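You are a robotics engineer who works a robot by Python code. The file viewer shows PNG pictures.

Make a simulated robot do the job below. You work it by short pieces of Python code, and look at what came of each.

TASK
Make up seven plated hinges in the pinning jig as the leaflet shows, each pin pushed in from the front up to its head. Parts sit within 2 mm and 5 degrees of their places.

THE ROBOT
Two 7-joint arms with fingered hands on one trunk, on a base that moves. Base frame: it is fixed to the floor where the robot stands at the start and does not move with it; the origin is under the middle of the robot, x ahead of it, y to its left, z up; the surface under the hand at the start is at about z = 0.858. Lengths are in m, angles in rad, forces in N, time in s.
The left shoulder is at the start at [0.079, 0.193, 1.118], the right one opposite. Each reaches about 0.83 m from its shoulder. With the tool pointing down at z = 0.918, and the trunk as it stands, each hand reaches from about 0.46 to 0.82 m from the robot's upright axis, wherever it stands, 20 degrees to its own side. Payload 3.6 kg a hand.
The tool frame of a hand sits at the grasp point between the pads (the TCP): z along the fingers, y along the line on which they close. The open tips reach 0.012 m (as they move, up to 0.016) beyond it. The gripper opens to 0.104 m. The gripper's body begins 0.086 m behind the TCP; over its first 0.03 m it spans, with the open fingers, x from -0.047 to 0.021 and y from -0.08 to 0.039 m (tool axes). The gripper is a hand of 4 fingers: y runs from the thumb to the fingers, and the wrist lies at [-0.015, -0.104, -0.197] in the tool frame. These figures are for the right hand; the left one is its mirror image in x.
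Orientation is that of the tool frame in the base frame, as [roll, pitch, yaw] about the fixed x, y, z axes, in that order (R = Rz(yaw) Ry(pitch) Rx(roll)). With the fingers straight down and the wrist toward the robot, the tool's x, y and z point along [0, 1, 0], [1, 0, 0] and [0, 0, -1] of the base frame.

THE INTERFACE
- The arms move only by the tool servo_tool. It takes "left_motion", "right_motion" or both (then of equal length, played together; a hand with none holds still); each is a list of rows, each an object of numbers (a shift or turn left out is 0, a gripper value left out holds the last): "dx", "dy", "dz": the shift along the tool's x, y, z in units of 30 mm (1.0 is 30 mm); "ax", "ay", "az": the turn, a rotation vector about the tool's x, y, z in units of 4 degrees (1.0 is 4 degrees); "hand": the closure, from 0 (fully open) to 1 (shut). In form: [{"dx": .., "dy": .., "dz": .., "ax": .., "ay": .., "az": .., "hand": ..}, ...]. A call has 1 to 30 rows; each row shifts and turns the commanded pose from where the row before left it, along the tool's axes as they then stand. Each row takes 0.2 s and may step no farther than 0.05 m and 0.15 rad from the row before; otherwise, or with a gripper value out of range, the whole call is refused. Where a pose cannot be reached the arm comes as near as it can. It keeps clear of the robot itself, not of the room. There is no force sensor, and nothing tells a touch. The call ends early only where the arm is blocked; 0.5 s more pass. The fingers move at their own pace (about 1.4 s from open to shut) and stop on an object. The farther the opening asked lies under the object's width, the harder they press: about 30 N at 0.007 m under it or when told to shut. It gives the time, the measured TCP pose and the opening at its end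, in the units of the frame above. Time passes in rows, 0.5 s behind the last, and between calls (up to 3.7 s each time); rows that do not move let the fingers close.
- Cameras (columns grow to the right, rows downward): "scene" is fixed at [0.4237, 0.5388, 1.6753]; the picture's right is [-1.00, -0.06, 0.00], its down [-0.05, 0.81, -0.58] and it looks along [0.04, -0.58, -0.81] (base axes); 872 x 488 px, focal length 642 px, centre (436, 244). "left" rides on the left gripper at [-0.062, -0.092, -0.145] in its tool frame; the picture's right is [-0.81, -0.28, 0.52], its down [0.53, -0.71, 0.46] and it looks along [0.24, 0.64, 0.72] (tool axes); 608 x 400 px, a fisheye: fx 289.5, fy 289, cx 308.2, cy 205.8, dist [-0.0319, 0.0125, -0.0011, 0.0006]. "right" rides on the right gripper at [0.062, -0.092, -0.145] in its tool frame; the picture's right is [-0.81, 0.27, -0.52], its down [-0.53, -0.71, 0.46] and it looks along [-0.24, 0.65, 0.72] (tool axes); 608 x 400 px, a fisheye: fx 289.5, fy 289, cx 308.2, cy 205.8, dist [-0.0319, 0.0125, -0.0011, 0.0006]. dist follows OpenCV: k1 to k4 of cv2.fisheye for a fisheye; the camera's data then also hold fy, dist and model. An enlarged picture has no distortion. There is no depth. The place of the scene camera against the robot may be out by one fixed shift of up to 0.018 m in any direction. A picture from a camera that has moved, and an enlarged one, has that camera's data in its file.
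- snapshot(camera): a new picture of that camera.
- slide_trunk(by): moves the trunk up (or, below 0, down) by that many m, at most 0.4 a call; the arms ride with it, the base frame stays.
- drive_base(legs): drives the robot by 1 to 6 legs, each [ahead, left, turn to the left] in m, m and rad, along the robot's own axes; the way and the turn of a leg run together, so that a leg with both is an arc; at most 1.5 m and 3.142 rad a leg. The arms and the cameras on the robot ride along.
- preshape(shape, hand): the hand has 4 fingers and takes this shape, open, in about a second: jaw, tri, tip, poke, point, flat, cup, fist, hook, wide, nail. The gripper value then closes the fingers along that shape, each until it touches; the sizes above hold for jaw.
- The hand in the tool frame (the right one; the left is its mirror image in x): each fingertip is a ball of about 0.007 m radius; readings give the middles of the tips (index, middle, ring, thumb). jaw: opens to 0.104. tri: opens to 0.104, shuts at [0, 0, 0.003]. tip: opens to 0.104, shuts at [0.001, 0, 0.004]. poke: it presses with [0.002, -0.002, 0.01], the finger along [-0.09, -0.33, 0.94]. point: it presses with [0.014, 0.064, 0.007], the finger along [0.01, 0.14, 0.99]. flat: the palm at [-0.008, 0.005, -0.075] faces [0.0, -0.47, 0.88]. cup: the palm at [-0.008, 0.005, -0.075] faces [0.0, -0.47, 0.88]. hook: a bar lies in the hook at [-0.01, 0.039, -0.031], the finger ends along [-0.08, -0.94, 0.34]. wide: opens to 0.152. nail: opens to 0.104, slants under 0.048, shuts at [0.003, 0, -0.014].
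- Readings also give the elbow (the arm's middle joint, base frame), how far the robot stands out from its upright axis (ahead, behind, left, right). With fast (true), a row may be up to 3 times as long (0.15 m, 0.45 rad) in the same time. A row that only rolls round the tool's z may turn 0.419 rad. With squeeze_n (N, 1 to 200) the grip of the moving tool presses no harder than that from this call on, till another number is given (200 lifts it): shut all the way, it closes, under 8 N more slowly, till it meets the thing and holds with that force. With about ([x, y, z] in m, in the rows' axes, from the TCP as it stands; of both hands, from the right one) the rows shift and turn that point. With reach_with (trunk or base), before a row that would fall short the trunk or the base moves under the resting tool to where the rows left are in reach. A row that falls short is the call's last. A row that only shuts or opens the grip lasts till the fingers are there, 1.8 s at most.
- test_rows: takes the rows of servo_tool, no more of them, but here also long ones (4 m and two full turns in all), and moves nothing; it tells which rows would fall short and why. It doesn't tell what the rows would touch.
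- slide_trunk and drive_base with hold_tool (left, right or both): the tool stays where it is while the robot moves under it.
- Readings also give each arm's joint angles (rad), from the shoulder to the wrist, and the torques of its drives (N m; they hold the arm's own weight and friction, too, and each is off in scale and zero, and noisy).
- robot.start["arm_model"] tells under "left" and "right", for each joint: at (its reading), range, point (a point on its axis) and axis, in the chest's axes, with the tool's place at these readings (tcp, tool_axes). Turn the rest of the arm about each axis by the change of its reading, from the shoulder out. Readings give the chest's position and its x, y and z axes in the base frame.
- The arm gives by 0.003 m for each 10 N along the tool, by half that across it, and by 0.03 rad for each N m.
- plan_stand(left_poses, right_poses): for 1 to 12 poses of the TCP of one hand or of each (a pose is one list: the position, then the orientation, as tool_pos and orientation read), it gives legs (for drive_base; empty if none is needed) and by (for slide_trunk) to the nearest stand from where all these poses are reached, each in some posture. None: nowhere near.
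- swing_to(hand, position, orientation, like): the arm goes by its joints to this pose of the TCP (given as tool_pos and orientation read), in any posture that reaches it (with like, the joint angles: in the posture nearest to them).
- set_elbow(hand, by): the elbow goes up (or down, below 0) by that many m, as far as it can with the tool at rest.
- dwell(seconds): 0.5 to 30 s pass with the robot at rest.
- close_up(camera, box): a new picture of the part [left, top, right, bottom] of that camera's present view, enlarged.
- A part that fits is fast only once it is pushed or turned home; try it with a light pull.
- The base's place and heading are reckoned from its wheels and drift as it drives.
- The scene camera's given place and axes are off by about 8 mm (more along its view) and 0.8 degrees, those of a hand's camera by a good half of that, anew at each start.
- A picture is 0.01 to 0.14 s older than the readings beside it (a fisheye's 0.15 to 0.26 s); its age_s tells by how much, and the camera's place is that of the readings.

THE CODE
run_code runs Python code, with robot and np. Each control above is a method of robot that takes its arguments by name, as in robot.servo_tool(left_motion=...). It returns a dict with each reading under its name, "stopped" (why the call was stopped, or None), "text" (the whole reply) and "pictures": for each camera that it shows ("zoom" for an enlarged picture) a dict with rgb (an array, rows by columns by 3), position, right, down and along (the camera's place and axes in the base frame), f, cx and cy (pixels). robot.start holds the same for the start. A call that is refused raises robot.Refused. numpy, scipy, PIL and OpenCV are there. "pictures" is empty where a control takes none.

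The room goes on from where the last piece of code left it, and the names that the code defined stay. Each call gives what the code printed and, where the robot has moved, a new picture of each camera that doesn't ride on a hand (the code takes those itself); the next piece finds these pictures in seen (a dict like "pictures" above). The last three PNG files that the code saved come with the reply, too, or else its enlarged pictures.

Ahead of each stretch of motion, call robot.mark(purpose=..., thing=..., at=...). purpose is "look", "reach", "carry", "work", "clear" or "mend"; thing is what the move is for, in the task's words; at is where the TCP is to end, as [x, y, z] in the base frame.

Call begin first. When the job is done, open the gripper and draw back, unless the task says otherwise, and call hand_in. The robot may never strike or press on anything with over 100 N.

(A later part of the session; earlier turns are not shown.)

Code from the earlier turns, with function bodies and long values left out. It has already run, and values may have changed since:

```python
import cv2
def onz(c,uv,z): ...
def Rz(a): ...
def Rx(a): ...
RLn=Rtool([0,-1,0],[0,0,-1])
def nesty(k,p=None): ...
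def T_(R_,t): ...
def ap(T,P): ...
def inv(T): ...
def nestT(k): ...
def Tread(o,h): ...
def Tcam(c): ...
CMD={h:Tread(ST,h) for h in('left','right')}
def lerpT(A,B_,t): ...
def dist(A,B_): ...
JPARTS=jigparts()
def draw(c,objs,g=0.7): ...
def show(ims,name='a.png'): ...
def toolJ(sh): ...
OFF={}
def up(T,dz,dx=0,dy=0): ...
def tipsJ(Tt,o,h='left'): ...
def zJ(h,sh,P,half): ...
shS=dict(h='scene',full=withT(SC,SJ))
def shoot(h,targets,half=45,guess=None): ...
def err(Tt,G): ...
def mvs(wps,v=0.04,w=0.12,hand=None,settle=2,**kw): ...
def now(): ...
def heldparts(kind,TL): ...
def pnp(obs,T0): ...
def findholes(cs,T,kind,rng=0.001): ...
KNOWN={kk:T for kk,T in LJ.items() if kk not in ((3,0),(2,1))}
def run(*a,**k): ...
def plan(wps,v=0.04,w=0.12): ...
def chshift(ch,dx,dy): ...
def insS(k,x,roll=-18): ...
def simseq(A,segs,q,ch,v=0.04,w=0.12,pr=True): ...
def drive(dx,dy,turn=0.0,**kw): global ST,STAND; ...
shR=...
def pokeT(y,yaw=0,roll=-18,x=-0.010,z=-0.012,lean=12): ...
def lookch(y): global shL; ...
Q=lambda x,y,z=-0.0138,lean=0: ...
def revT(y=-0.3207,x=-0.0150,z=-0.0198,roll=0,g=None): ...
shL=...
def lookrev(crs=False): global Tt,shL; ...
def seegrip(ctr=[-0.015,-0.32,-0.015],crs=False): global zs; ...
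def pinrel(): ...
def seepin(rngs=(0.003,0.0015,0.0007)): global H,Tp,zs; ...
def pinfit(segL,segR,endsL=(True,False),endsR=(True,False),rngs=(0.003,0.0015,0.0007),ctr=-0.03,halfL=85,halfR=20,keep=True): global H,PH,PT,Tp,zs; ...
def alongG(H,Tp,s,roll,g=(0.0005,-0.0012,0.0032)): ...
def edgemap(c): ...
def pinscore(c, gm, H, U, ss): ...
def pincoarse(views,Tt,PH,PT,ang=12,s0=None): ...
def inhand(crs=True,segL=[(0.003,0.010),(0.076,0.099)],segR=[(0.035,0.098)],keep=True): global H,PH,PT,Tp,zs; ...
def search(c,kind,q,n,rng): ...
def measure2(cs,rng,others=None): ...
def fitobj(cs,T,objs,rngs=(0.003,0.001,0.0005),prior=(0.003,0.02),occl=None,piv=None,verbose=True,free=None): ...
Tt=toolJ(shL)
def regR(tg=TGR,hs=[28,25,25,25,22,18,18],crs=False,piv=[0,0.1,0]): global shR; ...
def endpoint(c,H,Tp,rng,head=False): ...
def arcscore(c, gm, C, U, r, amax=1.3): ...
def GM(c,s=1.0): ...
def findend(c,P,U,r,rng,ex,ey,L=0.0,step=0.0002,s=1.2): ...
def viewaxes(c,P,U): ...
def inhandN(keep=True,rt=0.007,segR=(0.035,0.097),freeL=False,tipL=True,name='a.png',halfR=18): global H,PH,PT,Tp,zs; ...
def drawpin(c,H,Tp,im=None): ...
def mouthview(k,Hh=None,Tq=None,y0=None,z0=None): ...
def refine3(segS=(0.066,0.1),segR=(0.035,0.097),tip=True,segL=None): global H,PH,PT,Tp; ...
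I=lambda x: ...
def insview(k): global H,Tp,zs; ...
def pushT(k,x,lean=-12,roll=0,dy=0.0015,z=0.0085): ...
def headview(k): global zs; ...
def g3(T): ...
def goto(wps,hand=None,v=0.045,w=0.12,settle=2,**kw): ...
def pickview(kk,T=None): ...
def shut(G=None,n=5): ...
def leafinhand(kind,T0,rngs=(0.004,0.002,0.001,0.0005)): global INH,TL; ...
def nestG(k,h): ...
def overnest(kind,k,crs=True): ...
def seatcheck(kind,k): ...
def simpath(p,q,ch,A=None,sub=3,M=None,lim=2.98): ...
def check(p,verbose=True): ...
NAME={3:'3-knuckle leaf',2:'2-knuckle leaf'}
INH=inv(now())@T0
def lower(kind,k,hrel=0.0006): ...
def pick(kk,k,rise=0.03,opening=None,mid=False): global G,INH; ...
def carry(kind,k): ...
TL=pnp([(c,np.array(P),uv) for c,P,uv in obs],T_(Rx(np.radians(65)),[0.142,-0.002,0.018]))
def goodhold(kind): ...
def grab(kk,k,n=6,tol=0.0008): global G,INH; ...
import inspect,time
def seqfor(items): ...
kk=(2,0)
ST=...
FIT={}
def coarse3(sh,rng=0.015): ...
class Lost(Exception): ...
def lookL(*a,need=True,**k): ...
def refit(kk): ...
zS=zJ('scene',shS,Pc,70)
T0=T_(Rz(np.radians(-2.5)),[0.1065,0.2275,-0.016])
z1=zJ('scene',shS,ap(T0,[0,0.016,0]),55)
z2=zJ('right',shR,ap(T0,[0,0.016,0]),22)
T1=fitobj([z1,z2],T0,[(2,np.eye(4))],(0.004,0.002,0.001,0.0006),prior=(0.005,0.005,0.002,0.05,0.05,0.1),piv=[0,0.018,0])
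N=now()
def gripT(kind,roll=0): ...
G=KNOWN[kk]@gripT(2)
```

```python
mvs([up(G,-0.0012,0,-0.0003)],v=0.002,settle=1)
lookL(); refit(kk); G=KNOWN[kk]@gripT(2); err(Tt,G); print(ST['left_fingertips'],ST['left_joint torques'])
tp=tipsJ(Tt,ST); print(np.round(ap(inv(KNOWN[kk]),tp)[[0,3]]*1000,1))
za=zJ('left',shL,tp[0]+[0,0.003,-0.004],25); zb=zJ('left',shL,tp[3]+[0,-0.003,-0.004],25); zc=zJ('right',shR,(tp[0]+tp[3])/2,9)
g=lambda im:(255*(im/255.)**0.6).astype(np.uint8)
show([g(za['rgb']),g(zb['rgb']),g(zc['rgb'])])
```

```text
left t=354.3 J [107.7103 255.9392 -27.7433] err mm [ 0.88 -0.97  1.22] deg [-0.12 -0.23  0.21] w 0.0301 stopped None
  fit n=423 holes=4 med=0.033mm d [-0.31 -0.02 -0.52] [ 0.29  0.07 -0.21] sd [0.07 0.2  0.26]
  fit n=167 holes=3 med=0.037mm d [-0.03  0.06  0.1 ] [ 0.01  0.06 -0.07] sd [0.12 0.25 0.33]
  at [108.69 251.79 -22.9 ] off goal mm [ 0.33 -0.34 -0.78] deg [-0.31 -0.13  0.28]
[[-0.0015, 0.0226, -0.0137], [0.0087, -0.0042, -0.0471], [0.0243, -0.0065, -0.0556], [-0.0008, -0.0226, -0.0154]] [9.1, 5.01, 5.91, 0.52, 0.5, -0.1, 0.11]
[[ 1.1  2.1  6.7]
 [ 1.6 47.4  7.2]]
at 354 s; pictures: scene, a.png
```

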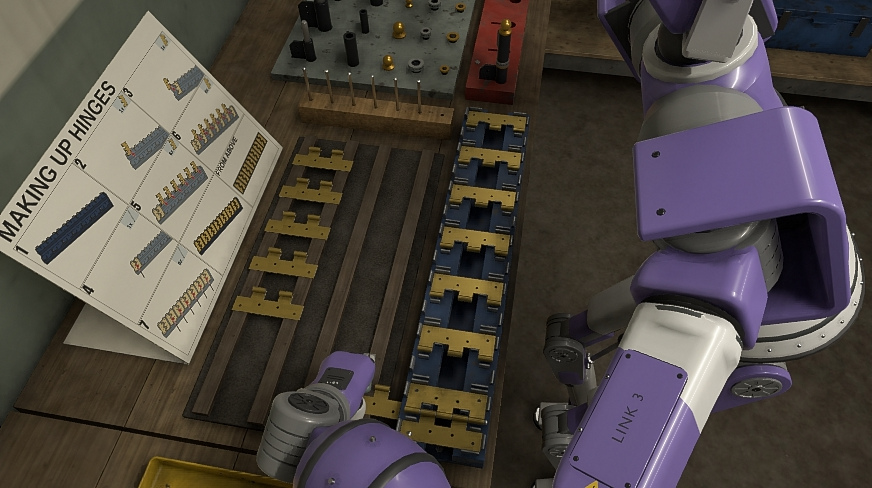

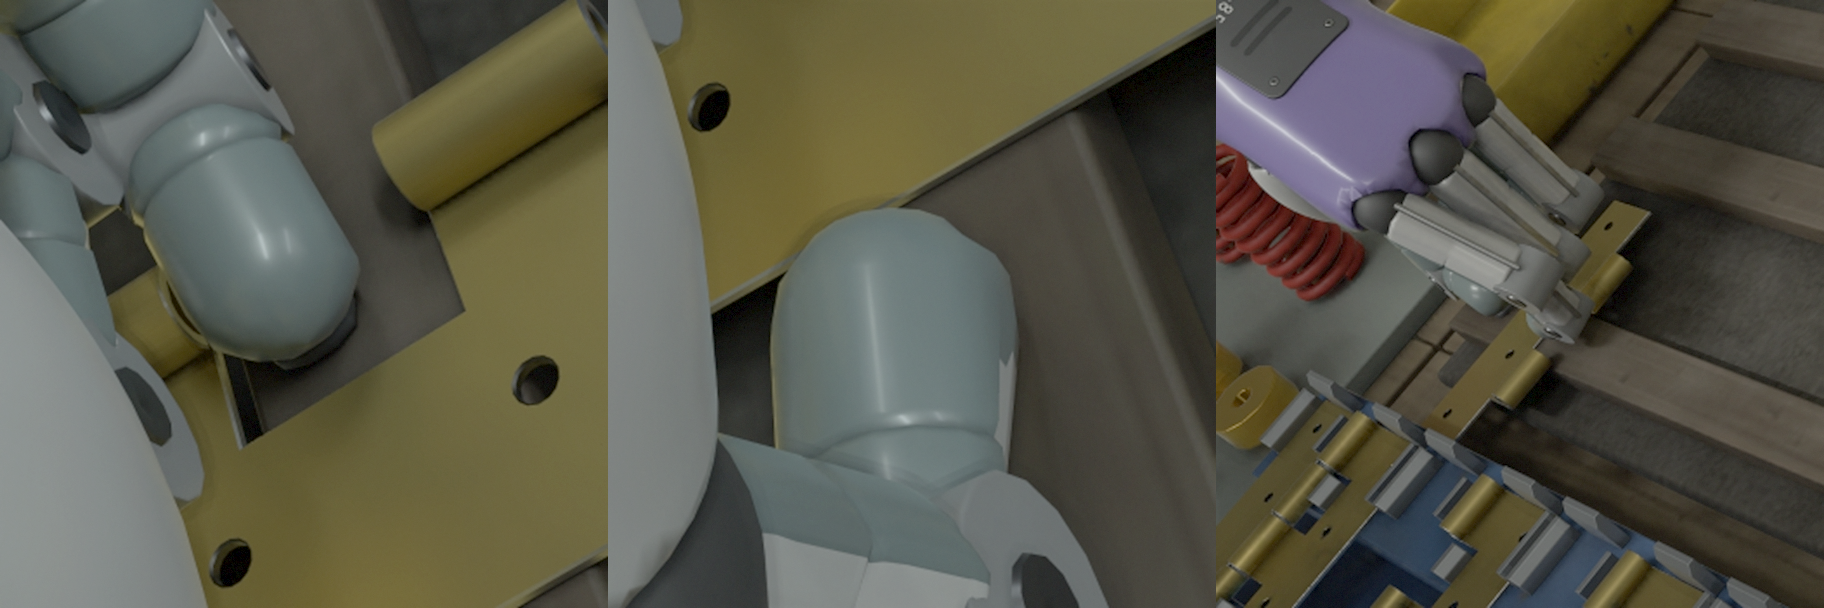

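```python
print(np.round(ap(inv(KNOWN[kk]),onz(za,np.array([325.,352.]),-0.0154))*1000,1))
N=now(); mvs([up(N,-0.0008)],v=0.002,settle=0)
run(pl=[CMD['left']]*7,hl=[1.0]+[None]*6,squeeze_n=4)
lookL(occl=heldparts(2,KNOWN[kk])); T0=KNOWN[kk].copy(); leafinhand(2,T0); err(TL,T0); print(ST['left_fingertips'],ST['left_joint torques'],ST['left_grip_width'])
tp=tipsJ(Tt,ST); za=zJ('left',shL,(tp[0]+tp[3])/2,40); show([g(za['rgb'])],'b.png')
```

```text
[ 1.9  8.3 -0.1]
left t=354.7 J [107.7216 255.8405 -28.0435] err mm [ 0.88 -1.07  1.72] deg [-0.   -0.19  0.33] w 0.0308 stopped None
left t=356.7 J [106.9084 256.7497 -27.7404] err mm [ 0.18 -0.07  2.02] deg [-0.22 -0.11  0.33] w 0.0188 stopped None
  fit n=364 holes=4 med=0.038mm d [ 0.36  1.12 -1.12] [ 0.15  0.55 -0.05] sd [0.09 0.35 0.4 ]
  fit n=154 holes=2 med=0.026mm d [0.1  0.71 0.43] [ 0.02 -0.38  0.45] sd [0.23 0.63 0.83]
  tool in leaf [ 2.07 22.52 -7.7 ] [-1.68 -0.3  -0.13] tips [[-0.8, 6.3, 5.2], [-1.2, 40.8, 7.3]]
  at [106.15 228.15 -14.9 ] off goal mm [0.25 0.71 0.42] deg [ 0.02 -0.38  0.45]
[[-0.0028, 0.0166, -0.0124], [0.0088, -0.0041, -0.0551], [0.0251, -0.0068, -0.062], [-0.0032, -0.0178, -0.0155]] [8.45, 4.26, 4.98, 0.06, 0.13, -0.16, 0.04] 0.0188
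at 357 s; pictures: scene, a.png, b.png
```

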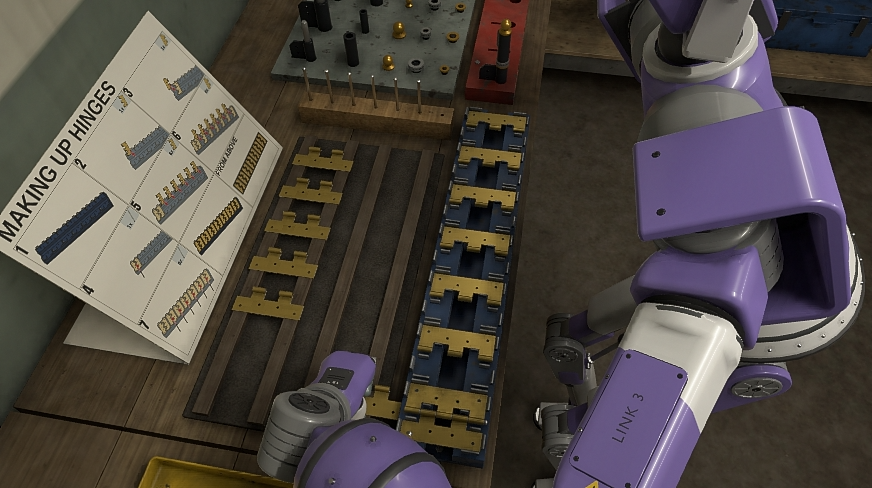

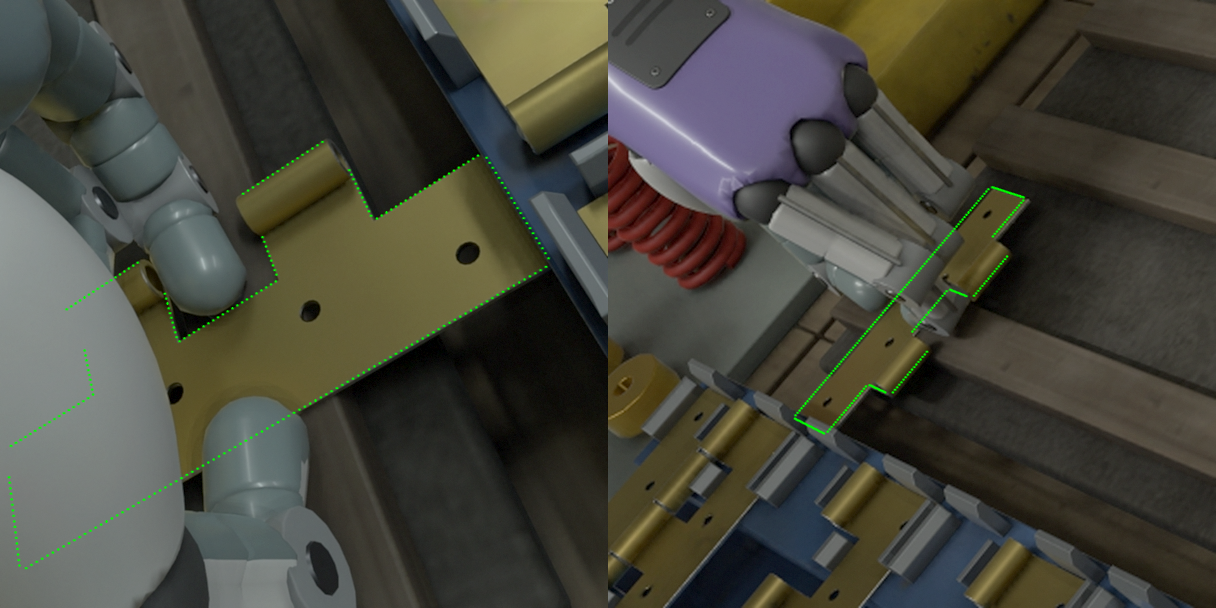

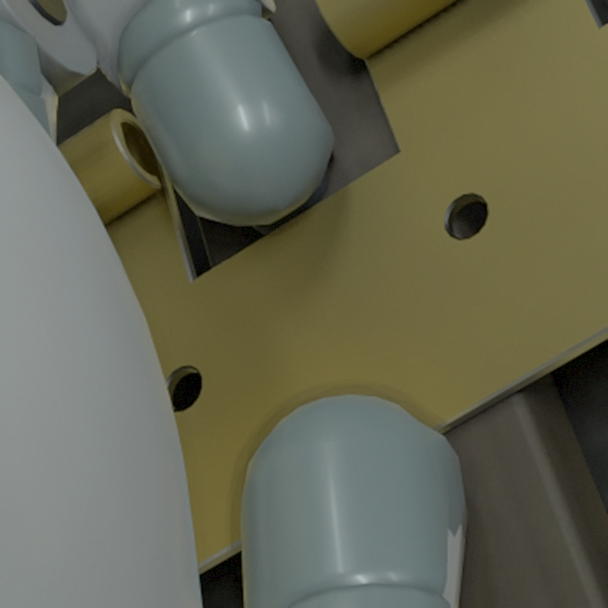

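```python
za=zJ('left',shL,ap(TL,[0,0.012,0.001]),12); zc=zJ('right',shR,ap(TL,[0,0.012,0.001]),5); zd=zJ('scene',shS,ap(TL,[0,0.03,0.001]),25)
g2=lambda im:(255*np.clip(im/200.,0,1)**0.55).astype(np.uint8)
show([g2(za['rgb']),g2(zc['rgb'])])
```

```text
at 357 s; pictures: a.png
```

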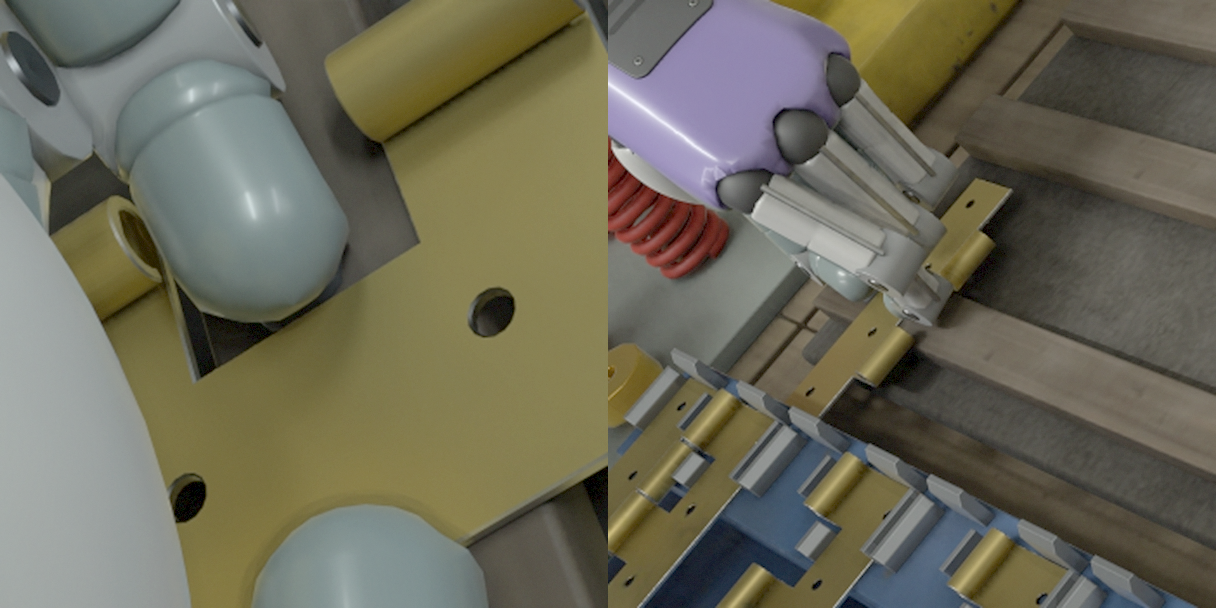

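```python
N=now(); p=plan([up(N,-0.0012)],v=0.002); run(pl=p+[p[-1]]*4,hl=[None]*len(p)+[1.0,None,None,None],squeeze_n=7)
lookL(occl=heldparts(2,KNOWN[kk])); leafinhand(2,TL); err(TL,T0); print(ST['left_fingertips'],ST['left_joint torques'],ST['left_grip_width'])
za=zJ('left',shL,ap(TL,[0,0.02,0.001]),36); show([g2(za['rgb'])],'b.png')
```

```text
left t=358.0 J [106.8963 256.8492 -27.8402] err mm [0.2  0.03 3.12] deg [-0.11 -0.12  0.33] w 0.0191 stopped None
  fit n=365 holes=4 med=0.045mm d [ 0.02  0.13 -0.72] [-0.   -0.12  0.02] sd [0.15 0.4  0.58]
  fit n=153 holes=2 med=0.021mm d [-0.06 -0.18 -0.27] [0.05 0.21 0.04] sd [0.24 0.67 0.88]
  tool in leaf [ 2.14 22.55 -7.9 ] [-1.72 -0.39 -0.19] tips [[-0.8, 6.3, 5.0], [-1.1, 40.8, 7.0]]
  at [106.11 227.97 -15.19] off goal mm [0.21 0.53 0.13] deg [ 0.07 -0.17  0.49]
[[-0.0028, 0.0166, -0.0124], [0.0094, -0.0035, -0.058], [0.0244, -0.0036, -0.0651], [-0.0032, -0.0178, -0.0155]] [7.95, 4.99, 4.44, -0.56, -0.23, -0.18, 0.01] 0.0191
at 358 s; pictures: scene, a.png, b.png
```

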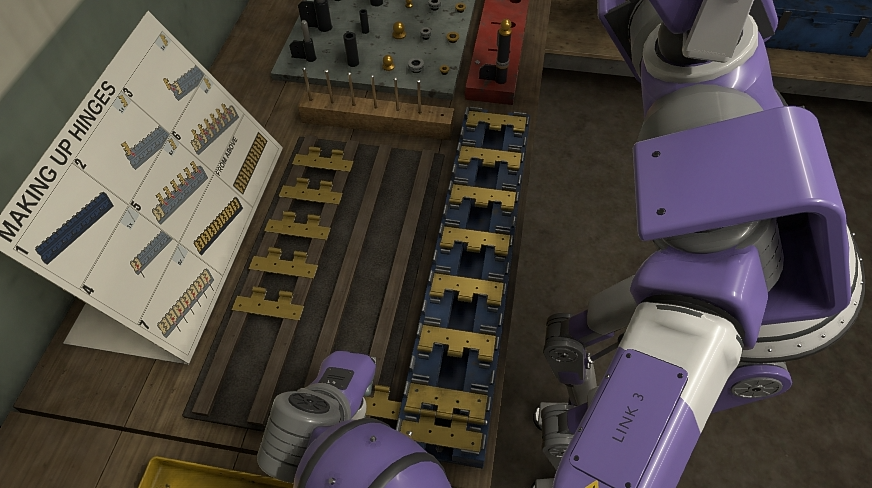

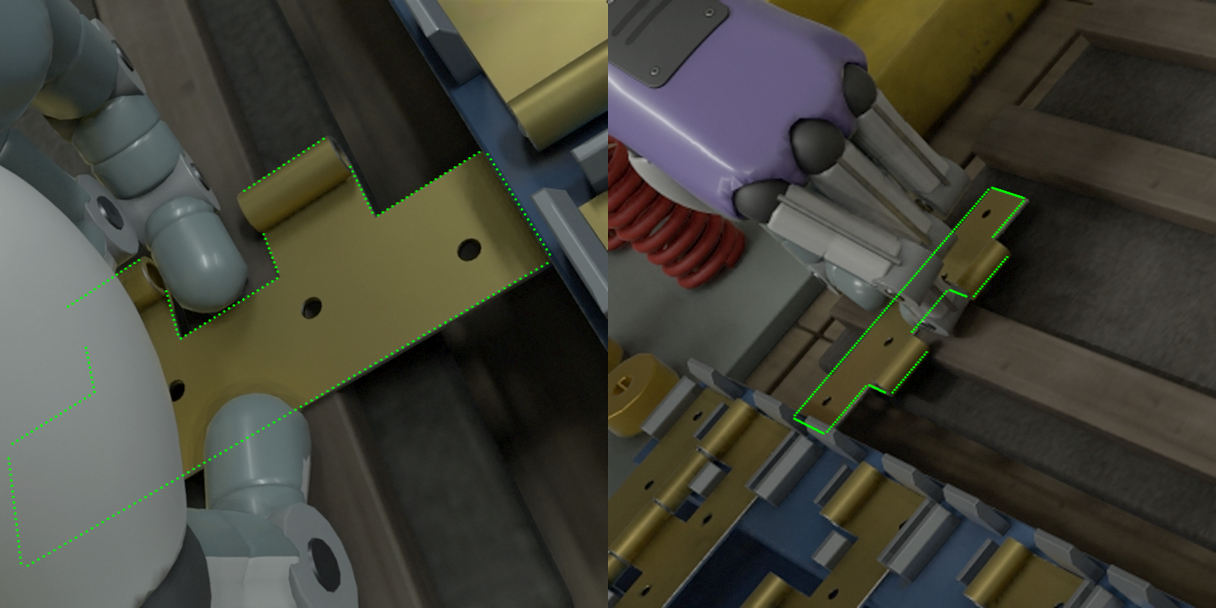

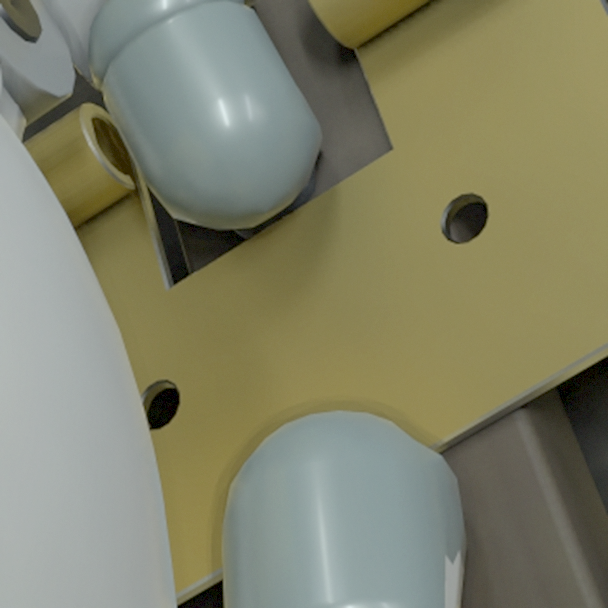

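```python
print([np.round(onz(z1,np.array(uv,float),-0.016),4) for uv in [(112,380),(188,390),(364,428),(437,437)]])
N=now(); B0=Tread(ST,'left'); Tcur=Tt.copy()
# commands relative to the present command, which stands 3.1 mm under the real tool
p=plan([up(N,0.0075,0.001),(up(N,0.0075,0.039),0.016),up(N,0.0014,0.040)],v=0.005)
run(pl=p+[p[-1]])
lookL(occl=heldparts(2,up(TL,0,0.04)),need=False); leafinhand(2,Tt@INH); err(TL,up(T0,0,0.04)); print(ST['left_fingertips'],ST['left_grip_width'])
```

```text
[array([ 0.1883,  0.2987, -0.016 ]), array([ 0.1661,  0.2978, -0.016 ]), array([ 0.1142,  0.2998, -0.016 ]), array([ 0.0933,  0.2987, -0.016 ])]
left t=359.7 J [145.1042 257.388  -26.9075] err mm [-1.52  0.86  3.07] deg [-0.11 -0.12  0.33] w 0.0184 stopped None
  fit n=73 holes=0 med=0.032mm d [ 1.47 -1.18 -1.85] [-1.14 -0.44  0.25] sd [0.63 1.48 2.01]
  fit n=183 holes=2 med=0.026mm d [ 0.19 -0.04 -0.68] [-1.29 -1.42  0.31] sd [0.12 0.46 0.67]
  tool in leaf [ 1.8  22.75 -7.16] [-0.44  1.03 -0.48] tips [[-0.9, 6.3, 5.4], [-1.0, 40.7, 8.3]]
  at [144.89 228.95 -12.62] off goal mm [-1.    1.5   2.71] deg [-0.09 -1.15  0.54]
[[-0.0028, 0.0166, -0.0124], [0.0094, -0.0035, -0.058], [0.0244, -0.0036, -0.0651], [-0.0032, -0.0178, -0.0155]] 0.0184
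at 360 s; pictures: scene, a.png
```

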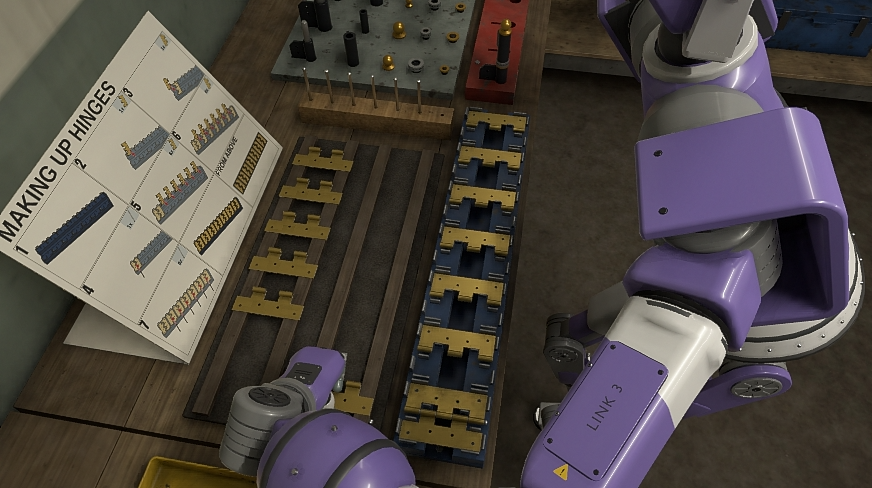

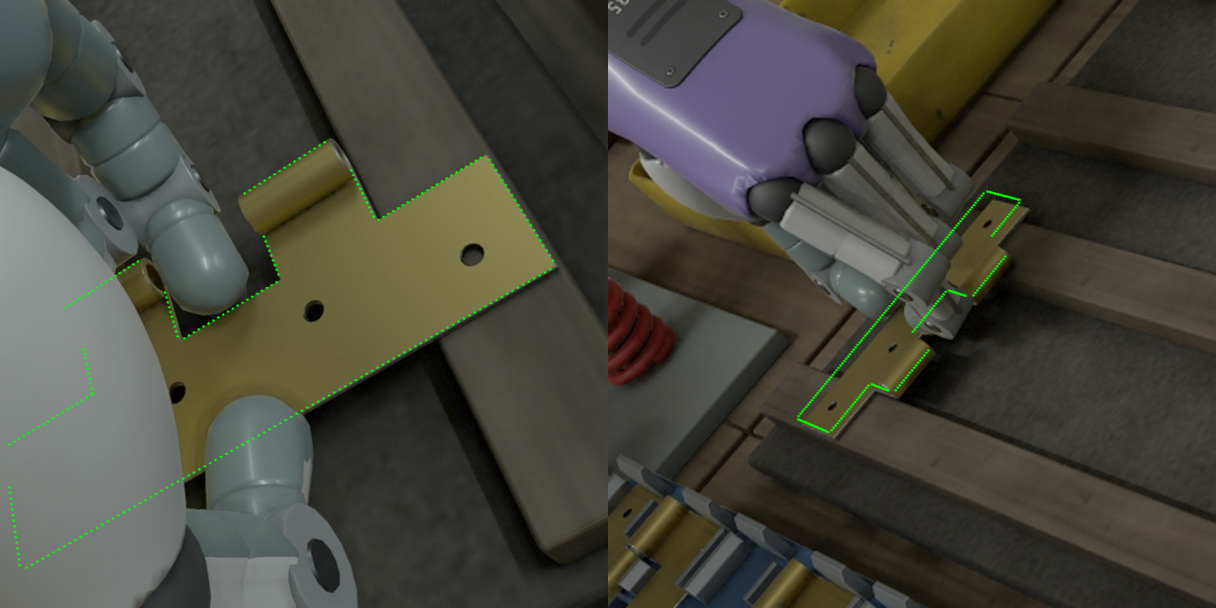

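```python
Tg=up(T0,0,0.039,0.001); z2=zJ('right',shR,ap(Tg,[0,0.016,0]),22); z1=zJ('scene',shS,ap(Tg,[0,0.016,0]),55)
T1=fitobj([z2],Tg,[(2,np.eye(4))],(0.003,0.002,0.001,0.0006),prior=(0.003,0.0006,0.003,0.02,0.05,0.03),piv=[0,0.018,0]); print(np.round(T1,4))
za=zJ('left',shL,ap(TL,[0,0.02,0.001]),36); show([g2(za['rgb']),draw(z2,[(2,T1,(0,255,0))])]); print(ST['left_joint torques'])
```

```text
fit n=99 holes=3 med=0.026mm d [-0.58 -0.09  0.16] [-1.02 -0.22  0.71] sd [0.17 0.86 0.41]
[[ 1.     -0.0005  0.0016  0.1445]
 [ 0.0004  0.9999  0.0171  0.2284]
 [-0.0016 -0.0171  0.9999 -0.0148]
 [ 0.      0.      0.      1.    ]]
[10.45, 4.93, 6.11, 0.24, 0.46, -0.2, 0.13]
at 360 s; pictures: a.png
```

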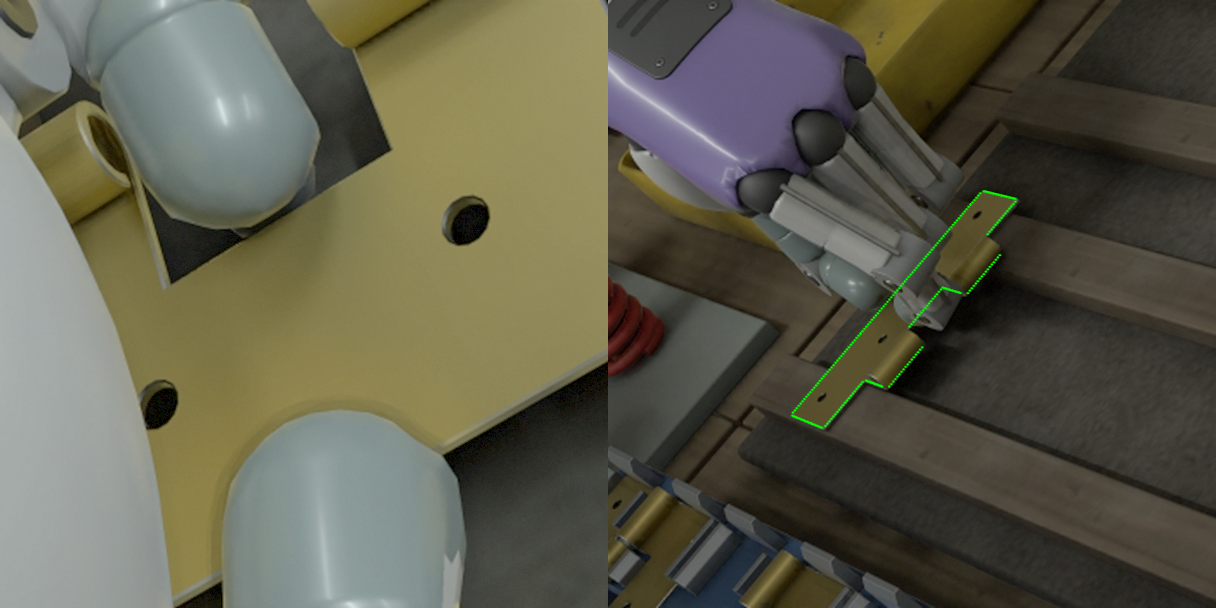

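```python
KNOWN[kk]=T_(np.eye(3),[0.1445,0.2284,-0.0156])
N=now(); mvs([up(N,-0.003)],v=0.0015,settle=3,squeeze_n=5)
lookL(True,rng=0.006,need=False); leafinhand(2,KNOWN[kk]); err(TL,KNOWN[kk]); print(ST['left_fingertips'],ST['left_grip_width'],ST['left_joint torques'])
za=zJ('left',shL,ap(TL,[0,0.02,0.001]),36); show([g2(za['rgb'])],'b.png')
```

```text
left t=361.2 J [145.9572 257.7979 -29.7083] err mm [-0.61  1.22  3.27] deg [-0.12 -0.23  0.21] w 0.0182 stopped None
  coarse [ 0. -1.  0.]
  fit n=133 holes=2 med=0.018mm d [0.48 1.92 1.34] [ 0.9   0.41 -0.1 ] sd [0.16 0.65 0.8 ]
  fit n=181 holes=2 med=0.025mm d [0.01 0.07 0.13] [ 0.03 -0.33  0.14] sd [0.13 0.43 0.59]
  tool in leaf [ 1.84 22.26 -8.64] [-1.41  0.11 -0.67] tips [[-1.5, 7.7, 5.5], [-0.6, 38.8, 7.1]]
  at [144.55 228.47 -15.48] off goal mm [0.05 0.07 0.12] deg [ 0.03 -0.33  0.14]
[[-0.0032, 0.0149, -0.0138], [0.0084, -0.0031, -0.0564], [0.0248, -0.0047, -0.0639], [-0.0027, -0.0161, -0.0161]] 0.0182 [9.37, 3.86, 4.88, -0.25, 0.07, -0.38, 0.04]
at 361 s; pictures: scene, a.png, b.png
```

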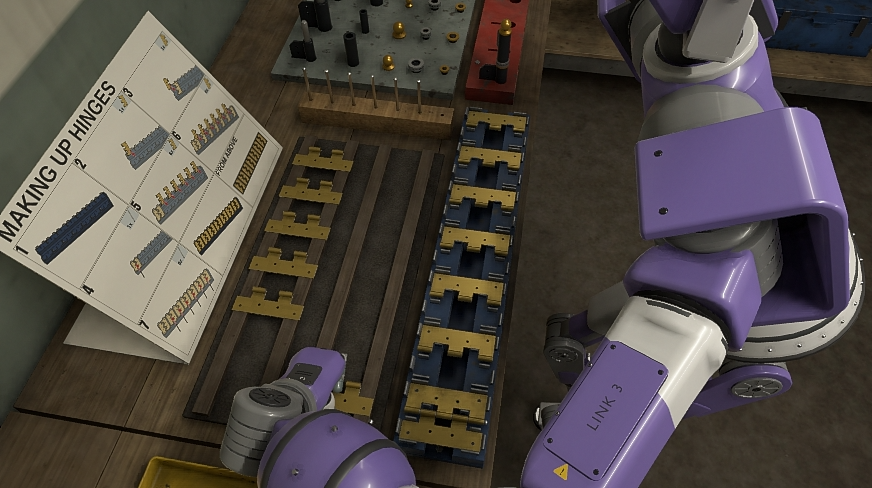

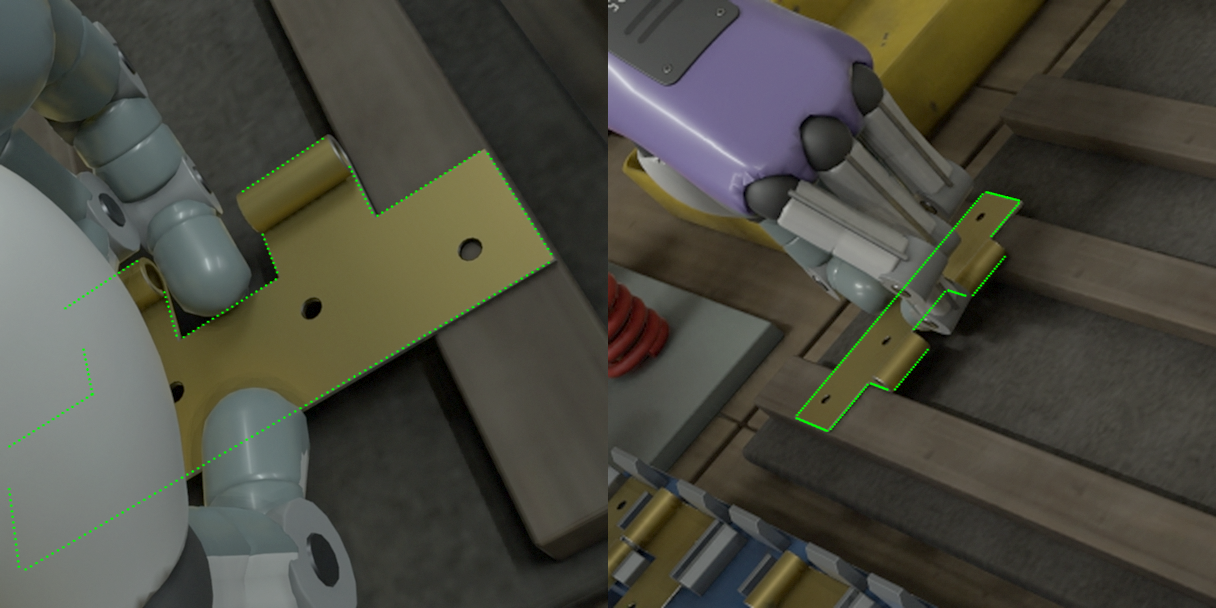

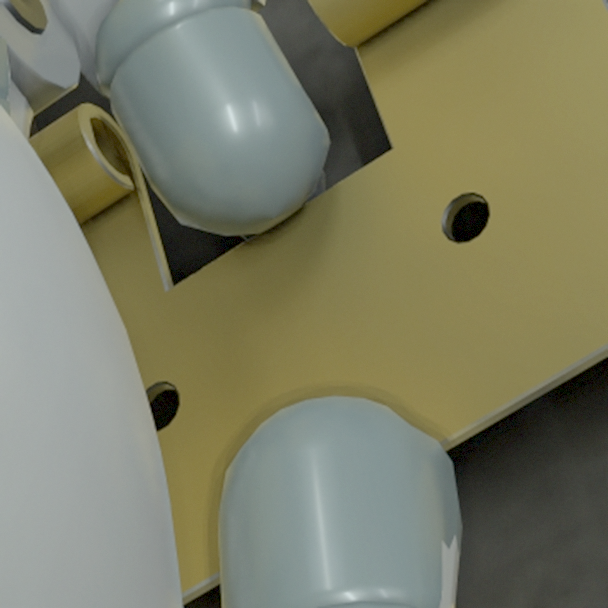

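```python
T0=KNOWN.pop(kk); I0=INH.copy()
robot.mark(purpose='carry',thing=NAME[2],at=ap(OFF['left'],(nestT(1)@inv(INH))[:3,3]).tolist())
mvs([up(now(),0.011)],v=0.005,settle=2); Tt=now(); shL=shoot('left',[ap(Tt@INH,[0,0.018,0])],48); Tt=toolJ(shL); leafinhand(2,Tt@INH); print(ST['left_grip_width'])
za=zJ('left',shL,ap(TL,[0,0.02,0.001]),36)
ST=robot.dwell(seconds=3.5); leafinhand(2,Tt@INH); print(ST['left_grip_width'])
zb=zJ('left',shL,ap(TL,[0,0.02,0.001]),36); show([g2(za['rgb']),g2(zb['rgb'])],'b.png')
```

```text
left t=362.6 J [148.1613 256.3305 -20.5149] err mm [ 1.3  -0.5   1.47] deg [-0.11 -0.12  0.33] w 0.0166 stopped None
Traceback (most recent call last):
  File "code221", line 3, in <module>
    mvs([up(now(),0.011)],v=0.005,settle=2); Tt=now(); shL=shoot('left',[ap(Tt@INH,[0,0.018,0])],48); Tt=toolJ(shL); leafinhand(2,Tt@INH); print(ST['left_grip_width'])
                                                                                                         ~~~~~^^^^^
  File "code29", line 3, in toolJ
    def toolJ(sh): return sh['Tc']@inv(Xc(sh['h']))
                          ~~^^^^^^
KeyError: 'Tc'
at 363 s; pictures: scene, 2179_zoom.png
```

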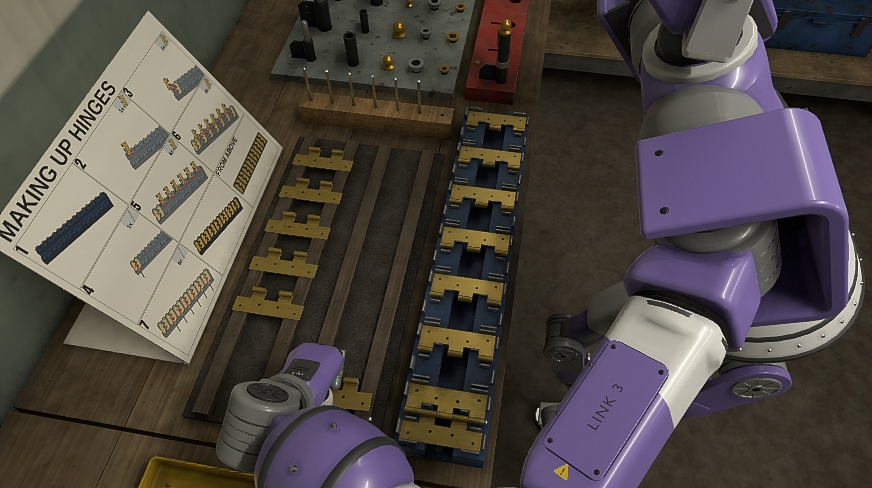

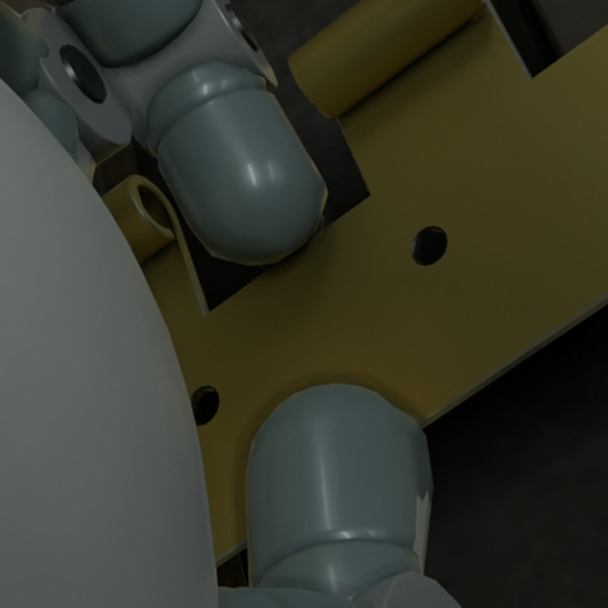

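```python
def lookH(kind):
    # leaf in hand only, without registering to the bench
    global shL,Tt
    shL=shoot('left',[ap(now()@INH,[0,0.018,0])],48); shL['Tc']=Tcam(shL['full']); Tt=toolJ(shL); leafinhand(kind,Tt@INH); print('  w',ST['left_grip_width'])
lookH(2); za=zJ('left',shL,ap(TL,[0,0.02,0.001]),36)
ST=robot.dwell(seconds=3.0); lookH(2)
zb=zJ('left',shL,ap(TL,[0,0.02,0.001]),36); show([g2(za['rgb']),g2(zb['rgb'])],'b.png')
```

```text
fit n=176 holes=2 med=0.035mm d [ 0.07  0.59 -0.57] [-1.14  2.89  2.32] sd [0.16 0.49 0.67]
  tool in leaf [ 2.32 21.75 -7.89] [-0.25 -2.74 -3.02] tips [[-1.9, 7.3, 4.9], [-0.3, 38.7, 6.2]]
  w 0.0166
  fit n=173 holes=2 med=0.026mm d [ 0.03 -0.13 -0.12] [-0.07 -0.04  0.01] sd [0.16 0.46 0.62]
  tool in leaf [ 2.29 21.89 -7.76] [-0.18 -2.7  -3.03] tips [[-1.9, 7.4, 5.0], [-0.3, 38.8, 6.4]]
  w 0.0166
at 366 s; pictures: scene, a.png, b.png
```

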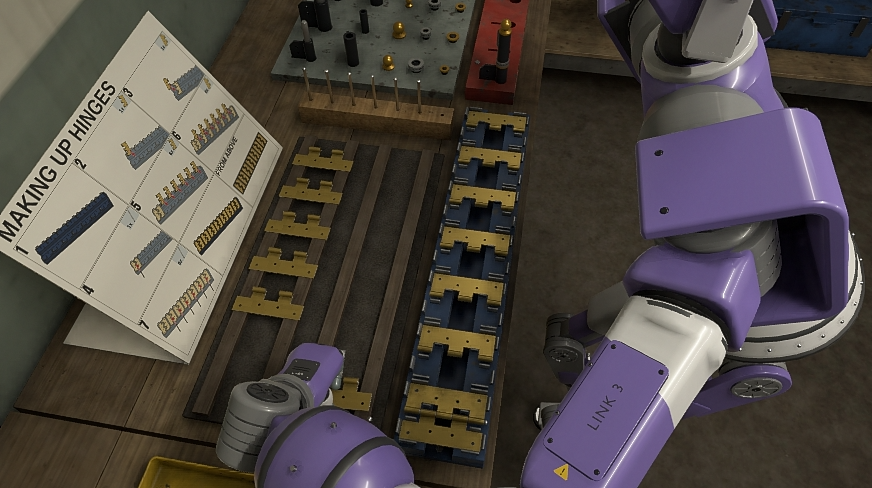

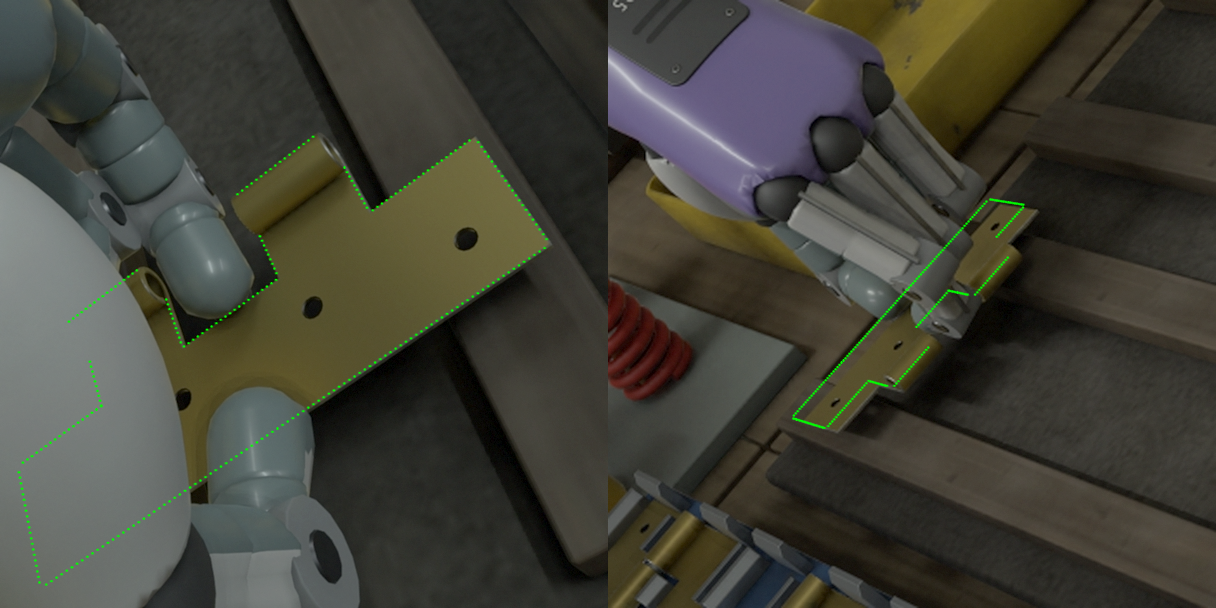

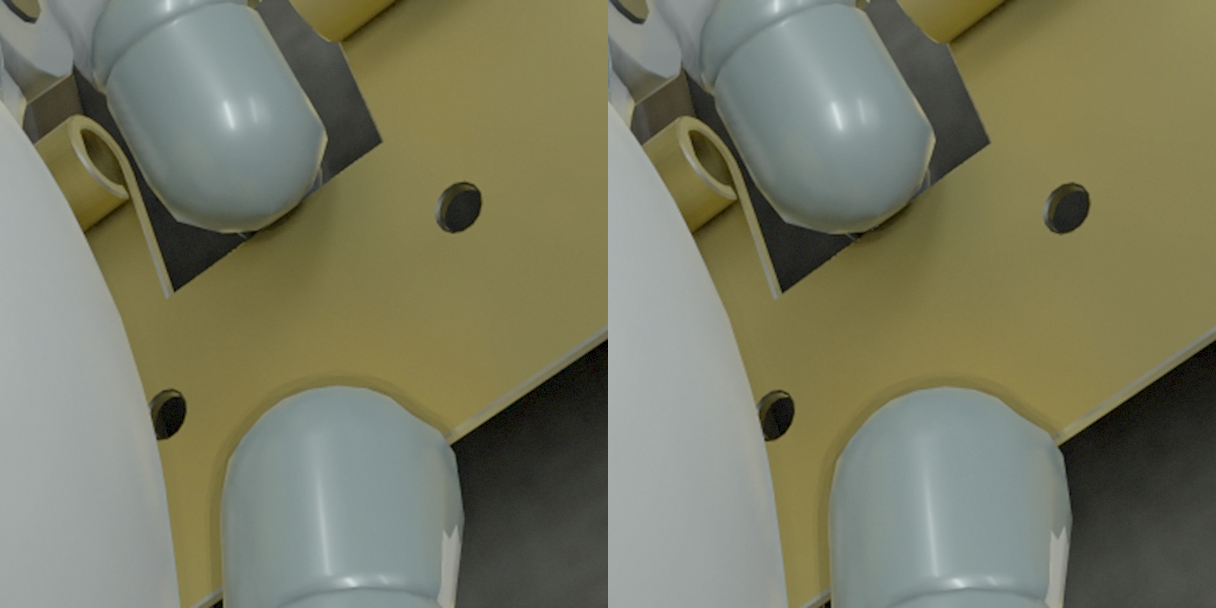

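```python
def carry(kind,k,h=0.046,v=0.026):
    N=now(); L=N@INH; E=nestG(k,h); f=np.clip((L[0,3]-0.14)/L[0,3],0.08,0.5)
    M=lerpT(up(N,h-L[2,3]),E,f)
    if not goto([(up(N,0.012),0.012),(M,0.02),up(E,-0.003,0.012),(up(nestG(k,0.019),0,-0.003),0.015)],v=v): return False
    if ST['left_grip_width']<0.008: print('LEAF LOST'); return False
    overnest(kind,k); d=TL[:3,3]-nestT(k)[:3,3]; return FIT['holes']>=2 and np.abs(d[:2]).max()<0.012 and d[2]>0.012 and dist(TL,nestT(k))[1]<0.15
ok=carry(2,1); print(ok,ST['left_grip_width'])
```

```text
sim: rows 12 err 0.0002 clear 0.136/0.136 margin 0.22 q [ 1.48  1.43 -1.56  2.3  -1.4   0.81  2.1 ]
left t=368.9 J [  0.7893 195.4465   5.9366] err mm [ 0.46 -2.79  2.06] deg [-0.09 -0.04  0.3 ] w 0.0 stopped None
LEAF LOST
False 0.0
at 369 s; pictures: scene
```

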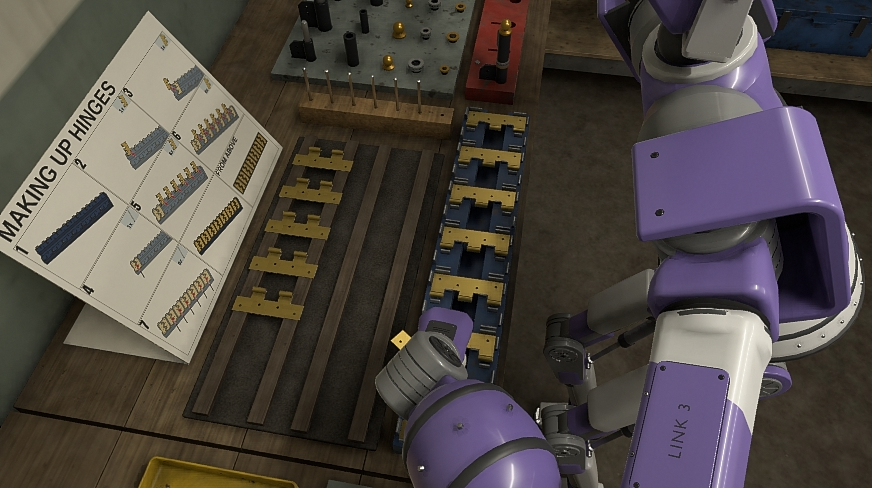

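```python
lookL(True,need=False); print(np.round(Tt[:3,3],4))
Pc=np.array([0.05,0.18,0.005])
zS=zJ('scene',shS,Pc,60); zR=zJ('right',shR,Pc,30)
c0=robot.snapshot(camera='left')['pictures']['left']
show([g(zS['rgb']),g(zR['rgb'])]); show([cv2.resize(g(c0['rgb']),None,fx=1.8,fy=1.8)],'b.png')
```

```text
coarse [-4.  1.  3.]
  fit n=1125 holes=10 med=0.051mm d [ 0.28 -0.07 -0.8 ] [ 0.17 -0.17 -0.13] sd [0.04 0.03 0.07]
[0.003  0.1913 0.009 ]
at 369 s; pictures: a.png, b.png
```

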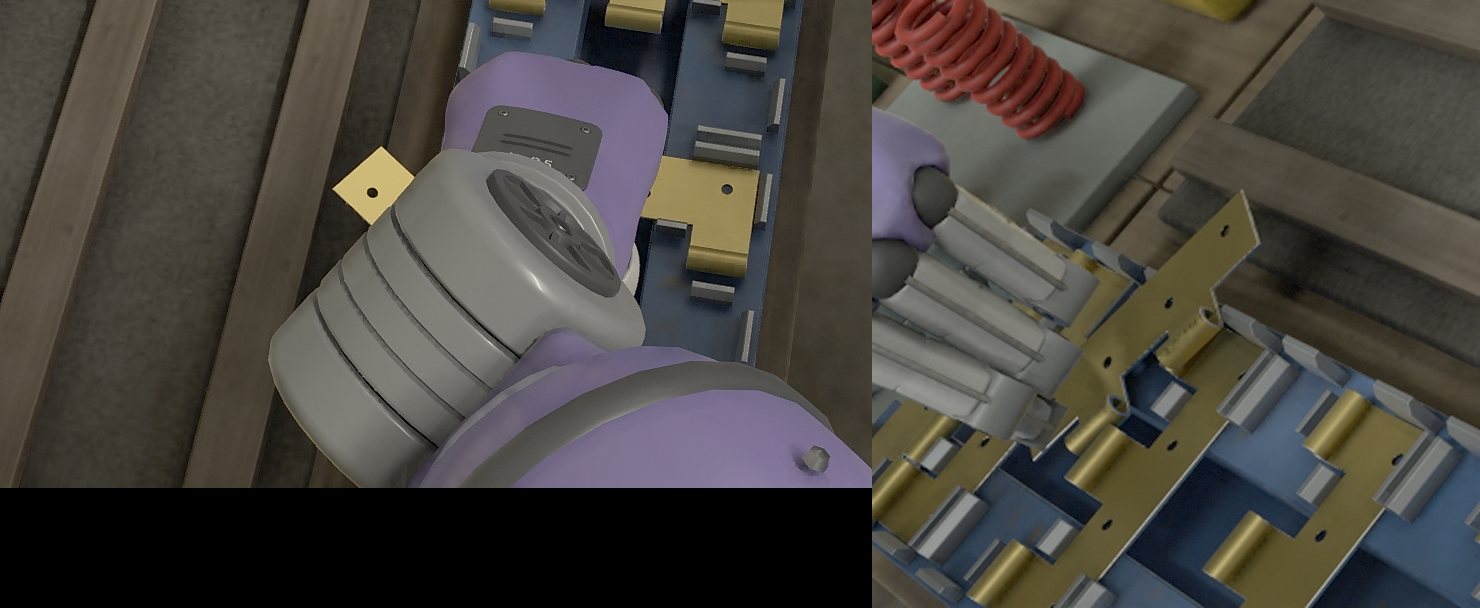

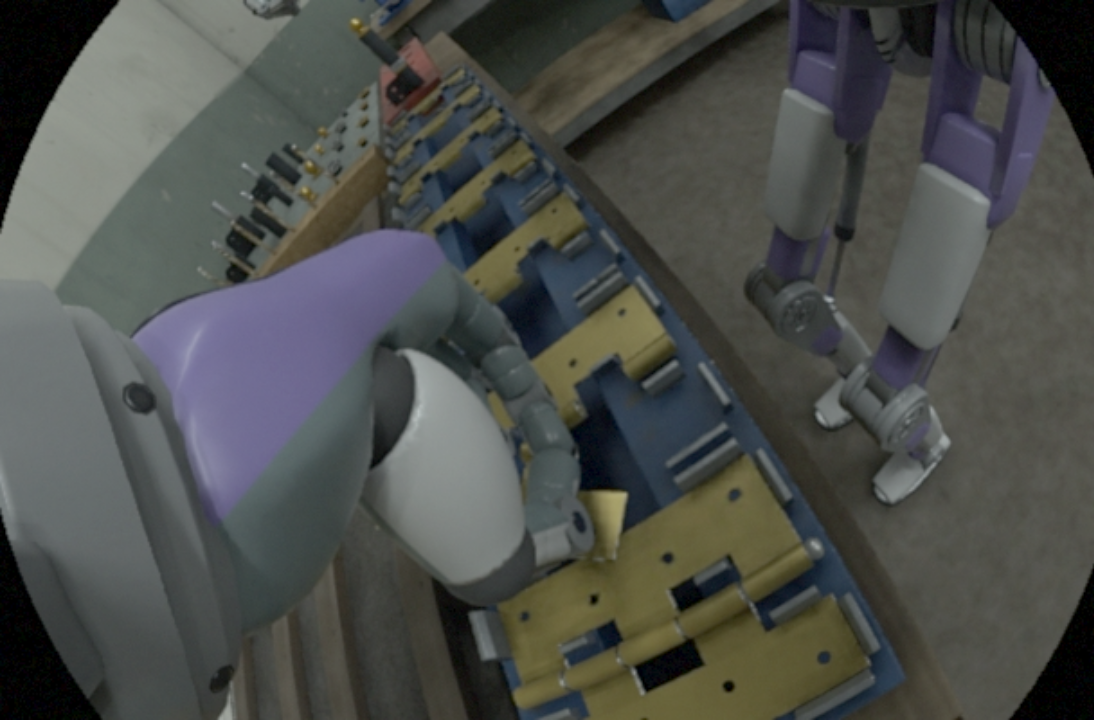

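```python
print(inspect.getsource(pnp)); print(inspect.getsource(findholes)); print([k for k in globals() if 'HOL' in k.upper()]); print(np.round(np.c_[JPARTS.min(1),JPARTS.max(1)][(np.abs(JPARTS.mean(1)[:,1]-nesty(1))<0.045)]*1000-np.array([0,170.4,0]*2),1))
zR=zJ('right',shR,np.array([0.04,0.18,0.01]),18); show([g(zR['rgb'])])
```

```text
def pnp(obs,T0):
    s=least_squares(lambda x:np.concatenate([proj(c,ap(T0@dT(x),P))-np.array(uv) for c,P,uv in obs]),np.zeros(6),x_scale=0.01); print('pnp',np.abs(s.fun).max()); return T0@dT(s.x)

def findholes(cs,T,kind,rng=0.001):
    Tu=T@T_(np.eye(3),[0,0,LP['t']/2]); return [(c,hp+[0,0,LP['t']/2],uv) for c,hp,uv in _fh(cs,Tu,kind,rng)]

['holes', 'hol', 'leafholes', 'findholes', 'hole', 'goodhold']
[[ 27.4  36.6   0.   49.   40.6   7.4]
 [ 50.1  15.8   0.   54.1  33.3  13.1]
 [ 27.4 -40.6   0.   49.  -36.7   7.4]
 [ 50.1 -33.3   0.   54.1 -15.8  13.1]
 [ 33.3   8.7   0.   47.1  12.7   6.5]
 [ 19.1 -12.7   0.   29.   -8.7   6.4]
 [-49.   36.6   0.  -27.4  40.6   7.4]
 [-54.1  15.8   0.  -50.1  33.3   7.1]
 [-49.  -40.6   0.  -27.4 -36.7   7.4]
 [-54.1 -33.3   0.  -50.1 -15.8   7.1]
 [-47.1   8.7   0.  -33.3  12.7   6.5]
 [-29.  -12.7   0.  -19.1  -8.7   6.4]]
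at 369 s; pictures: a.png
```

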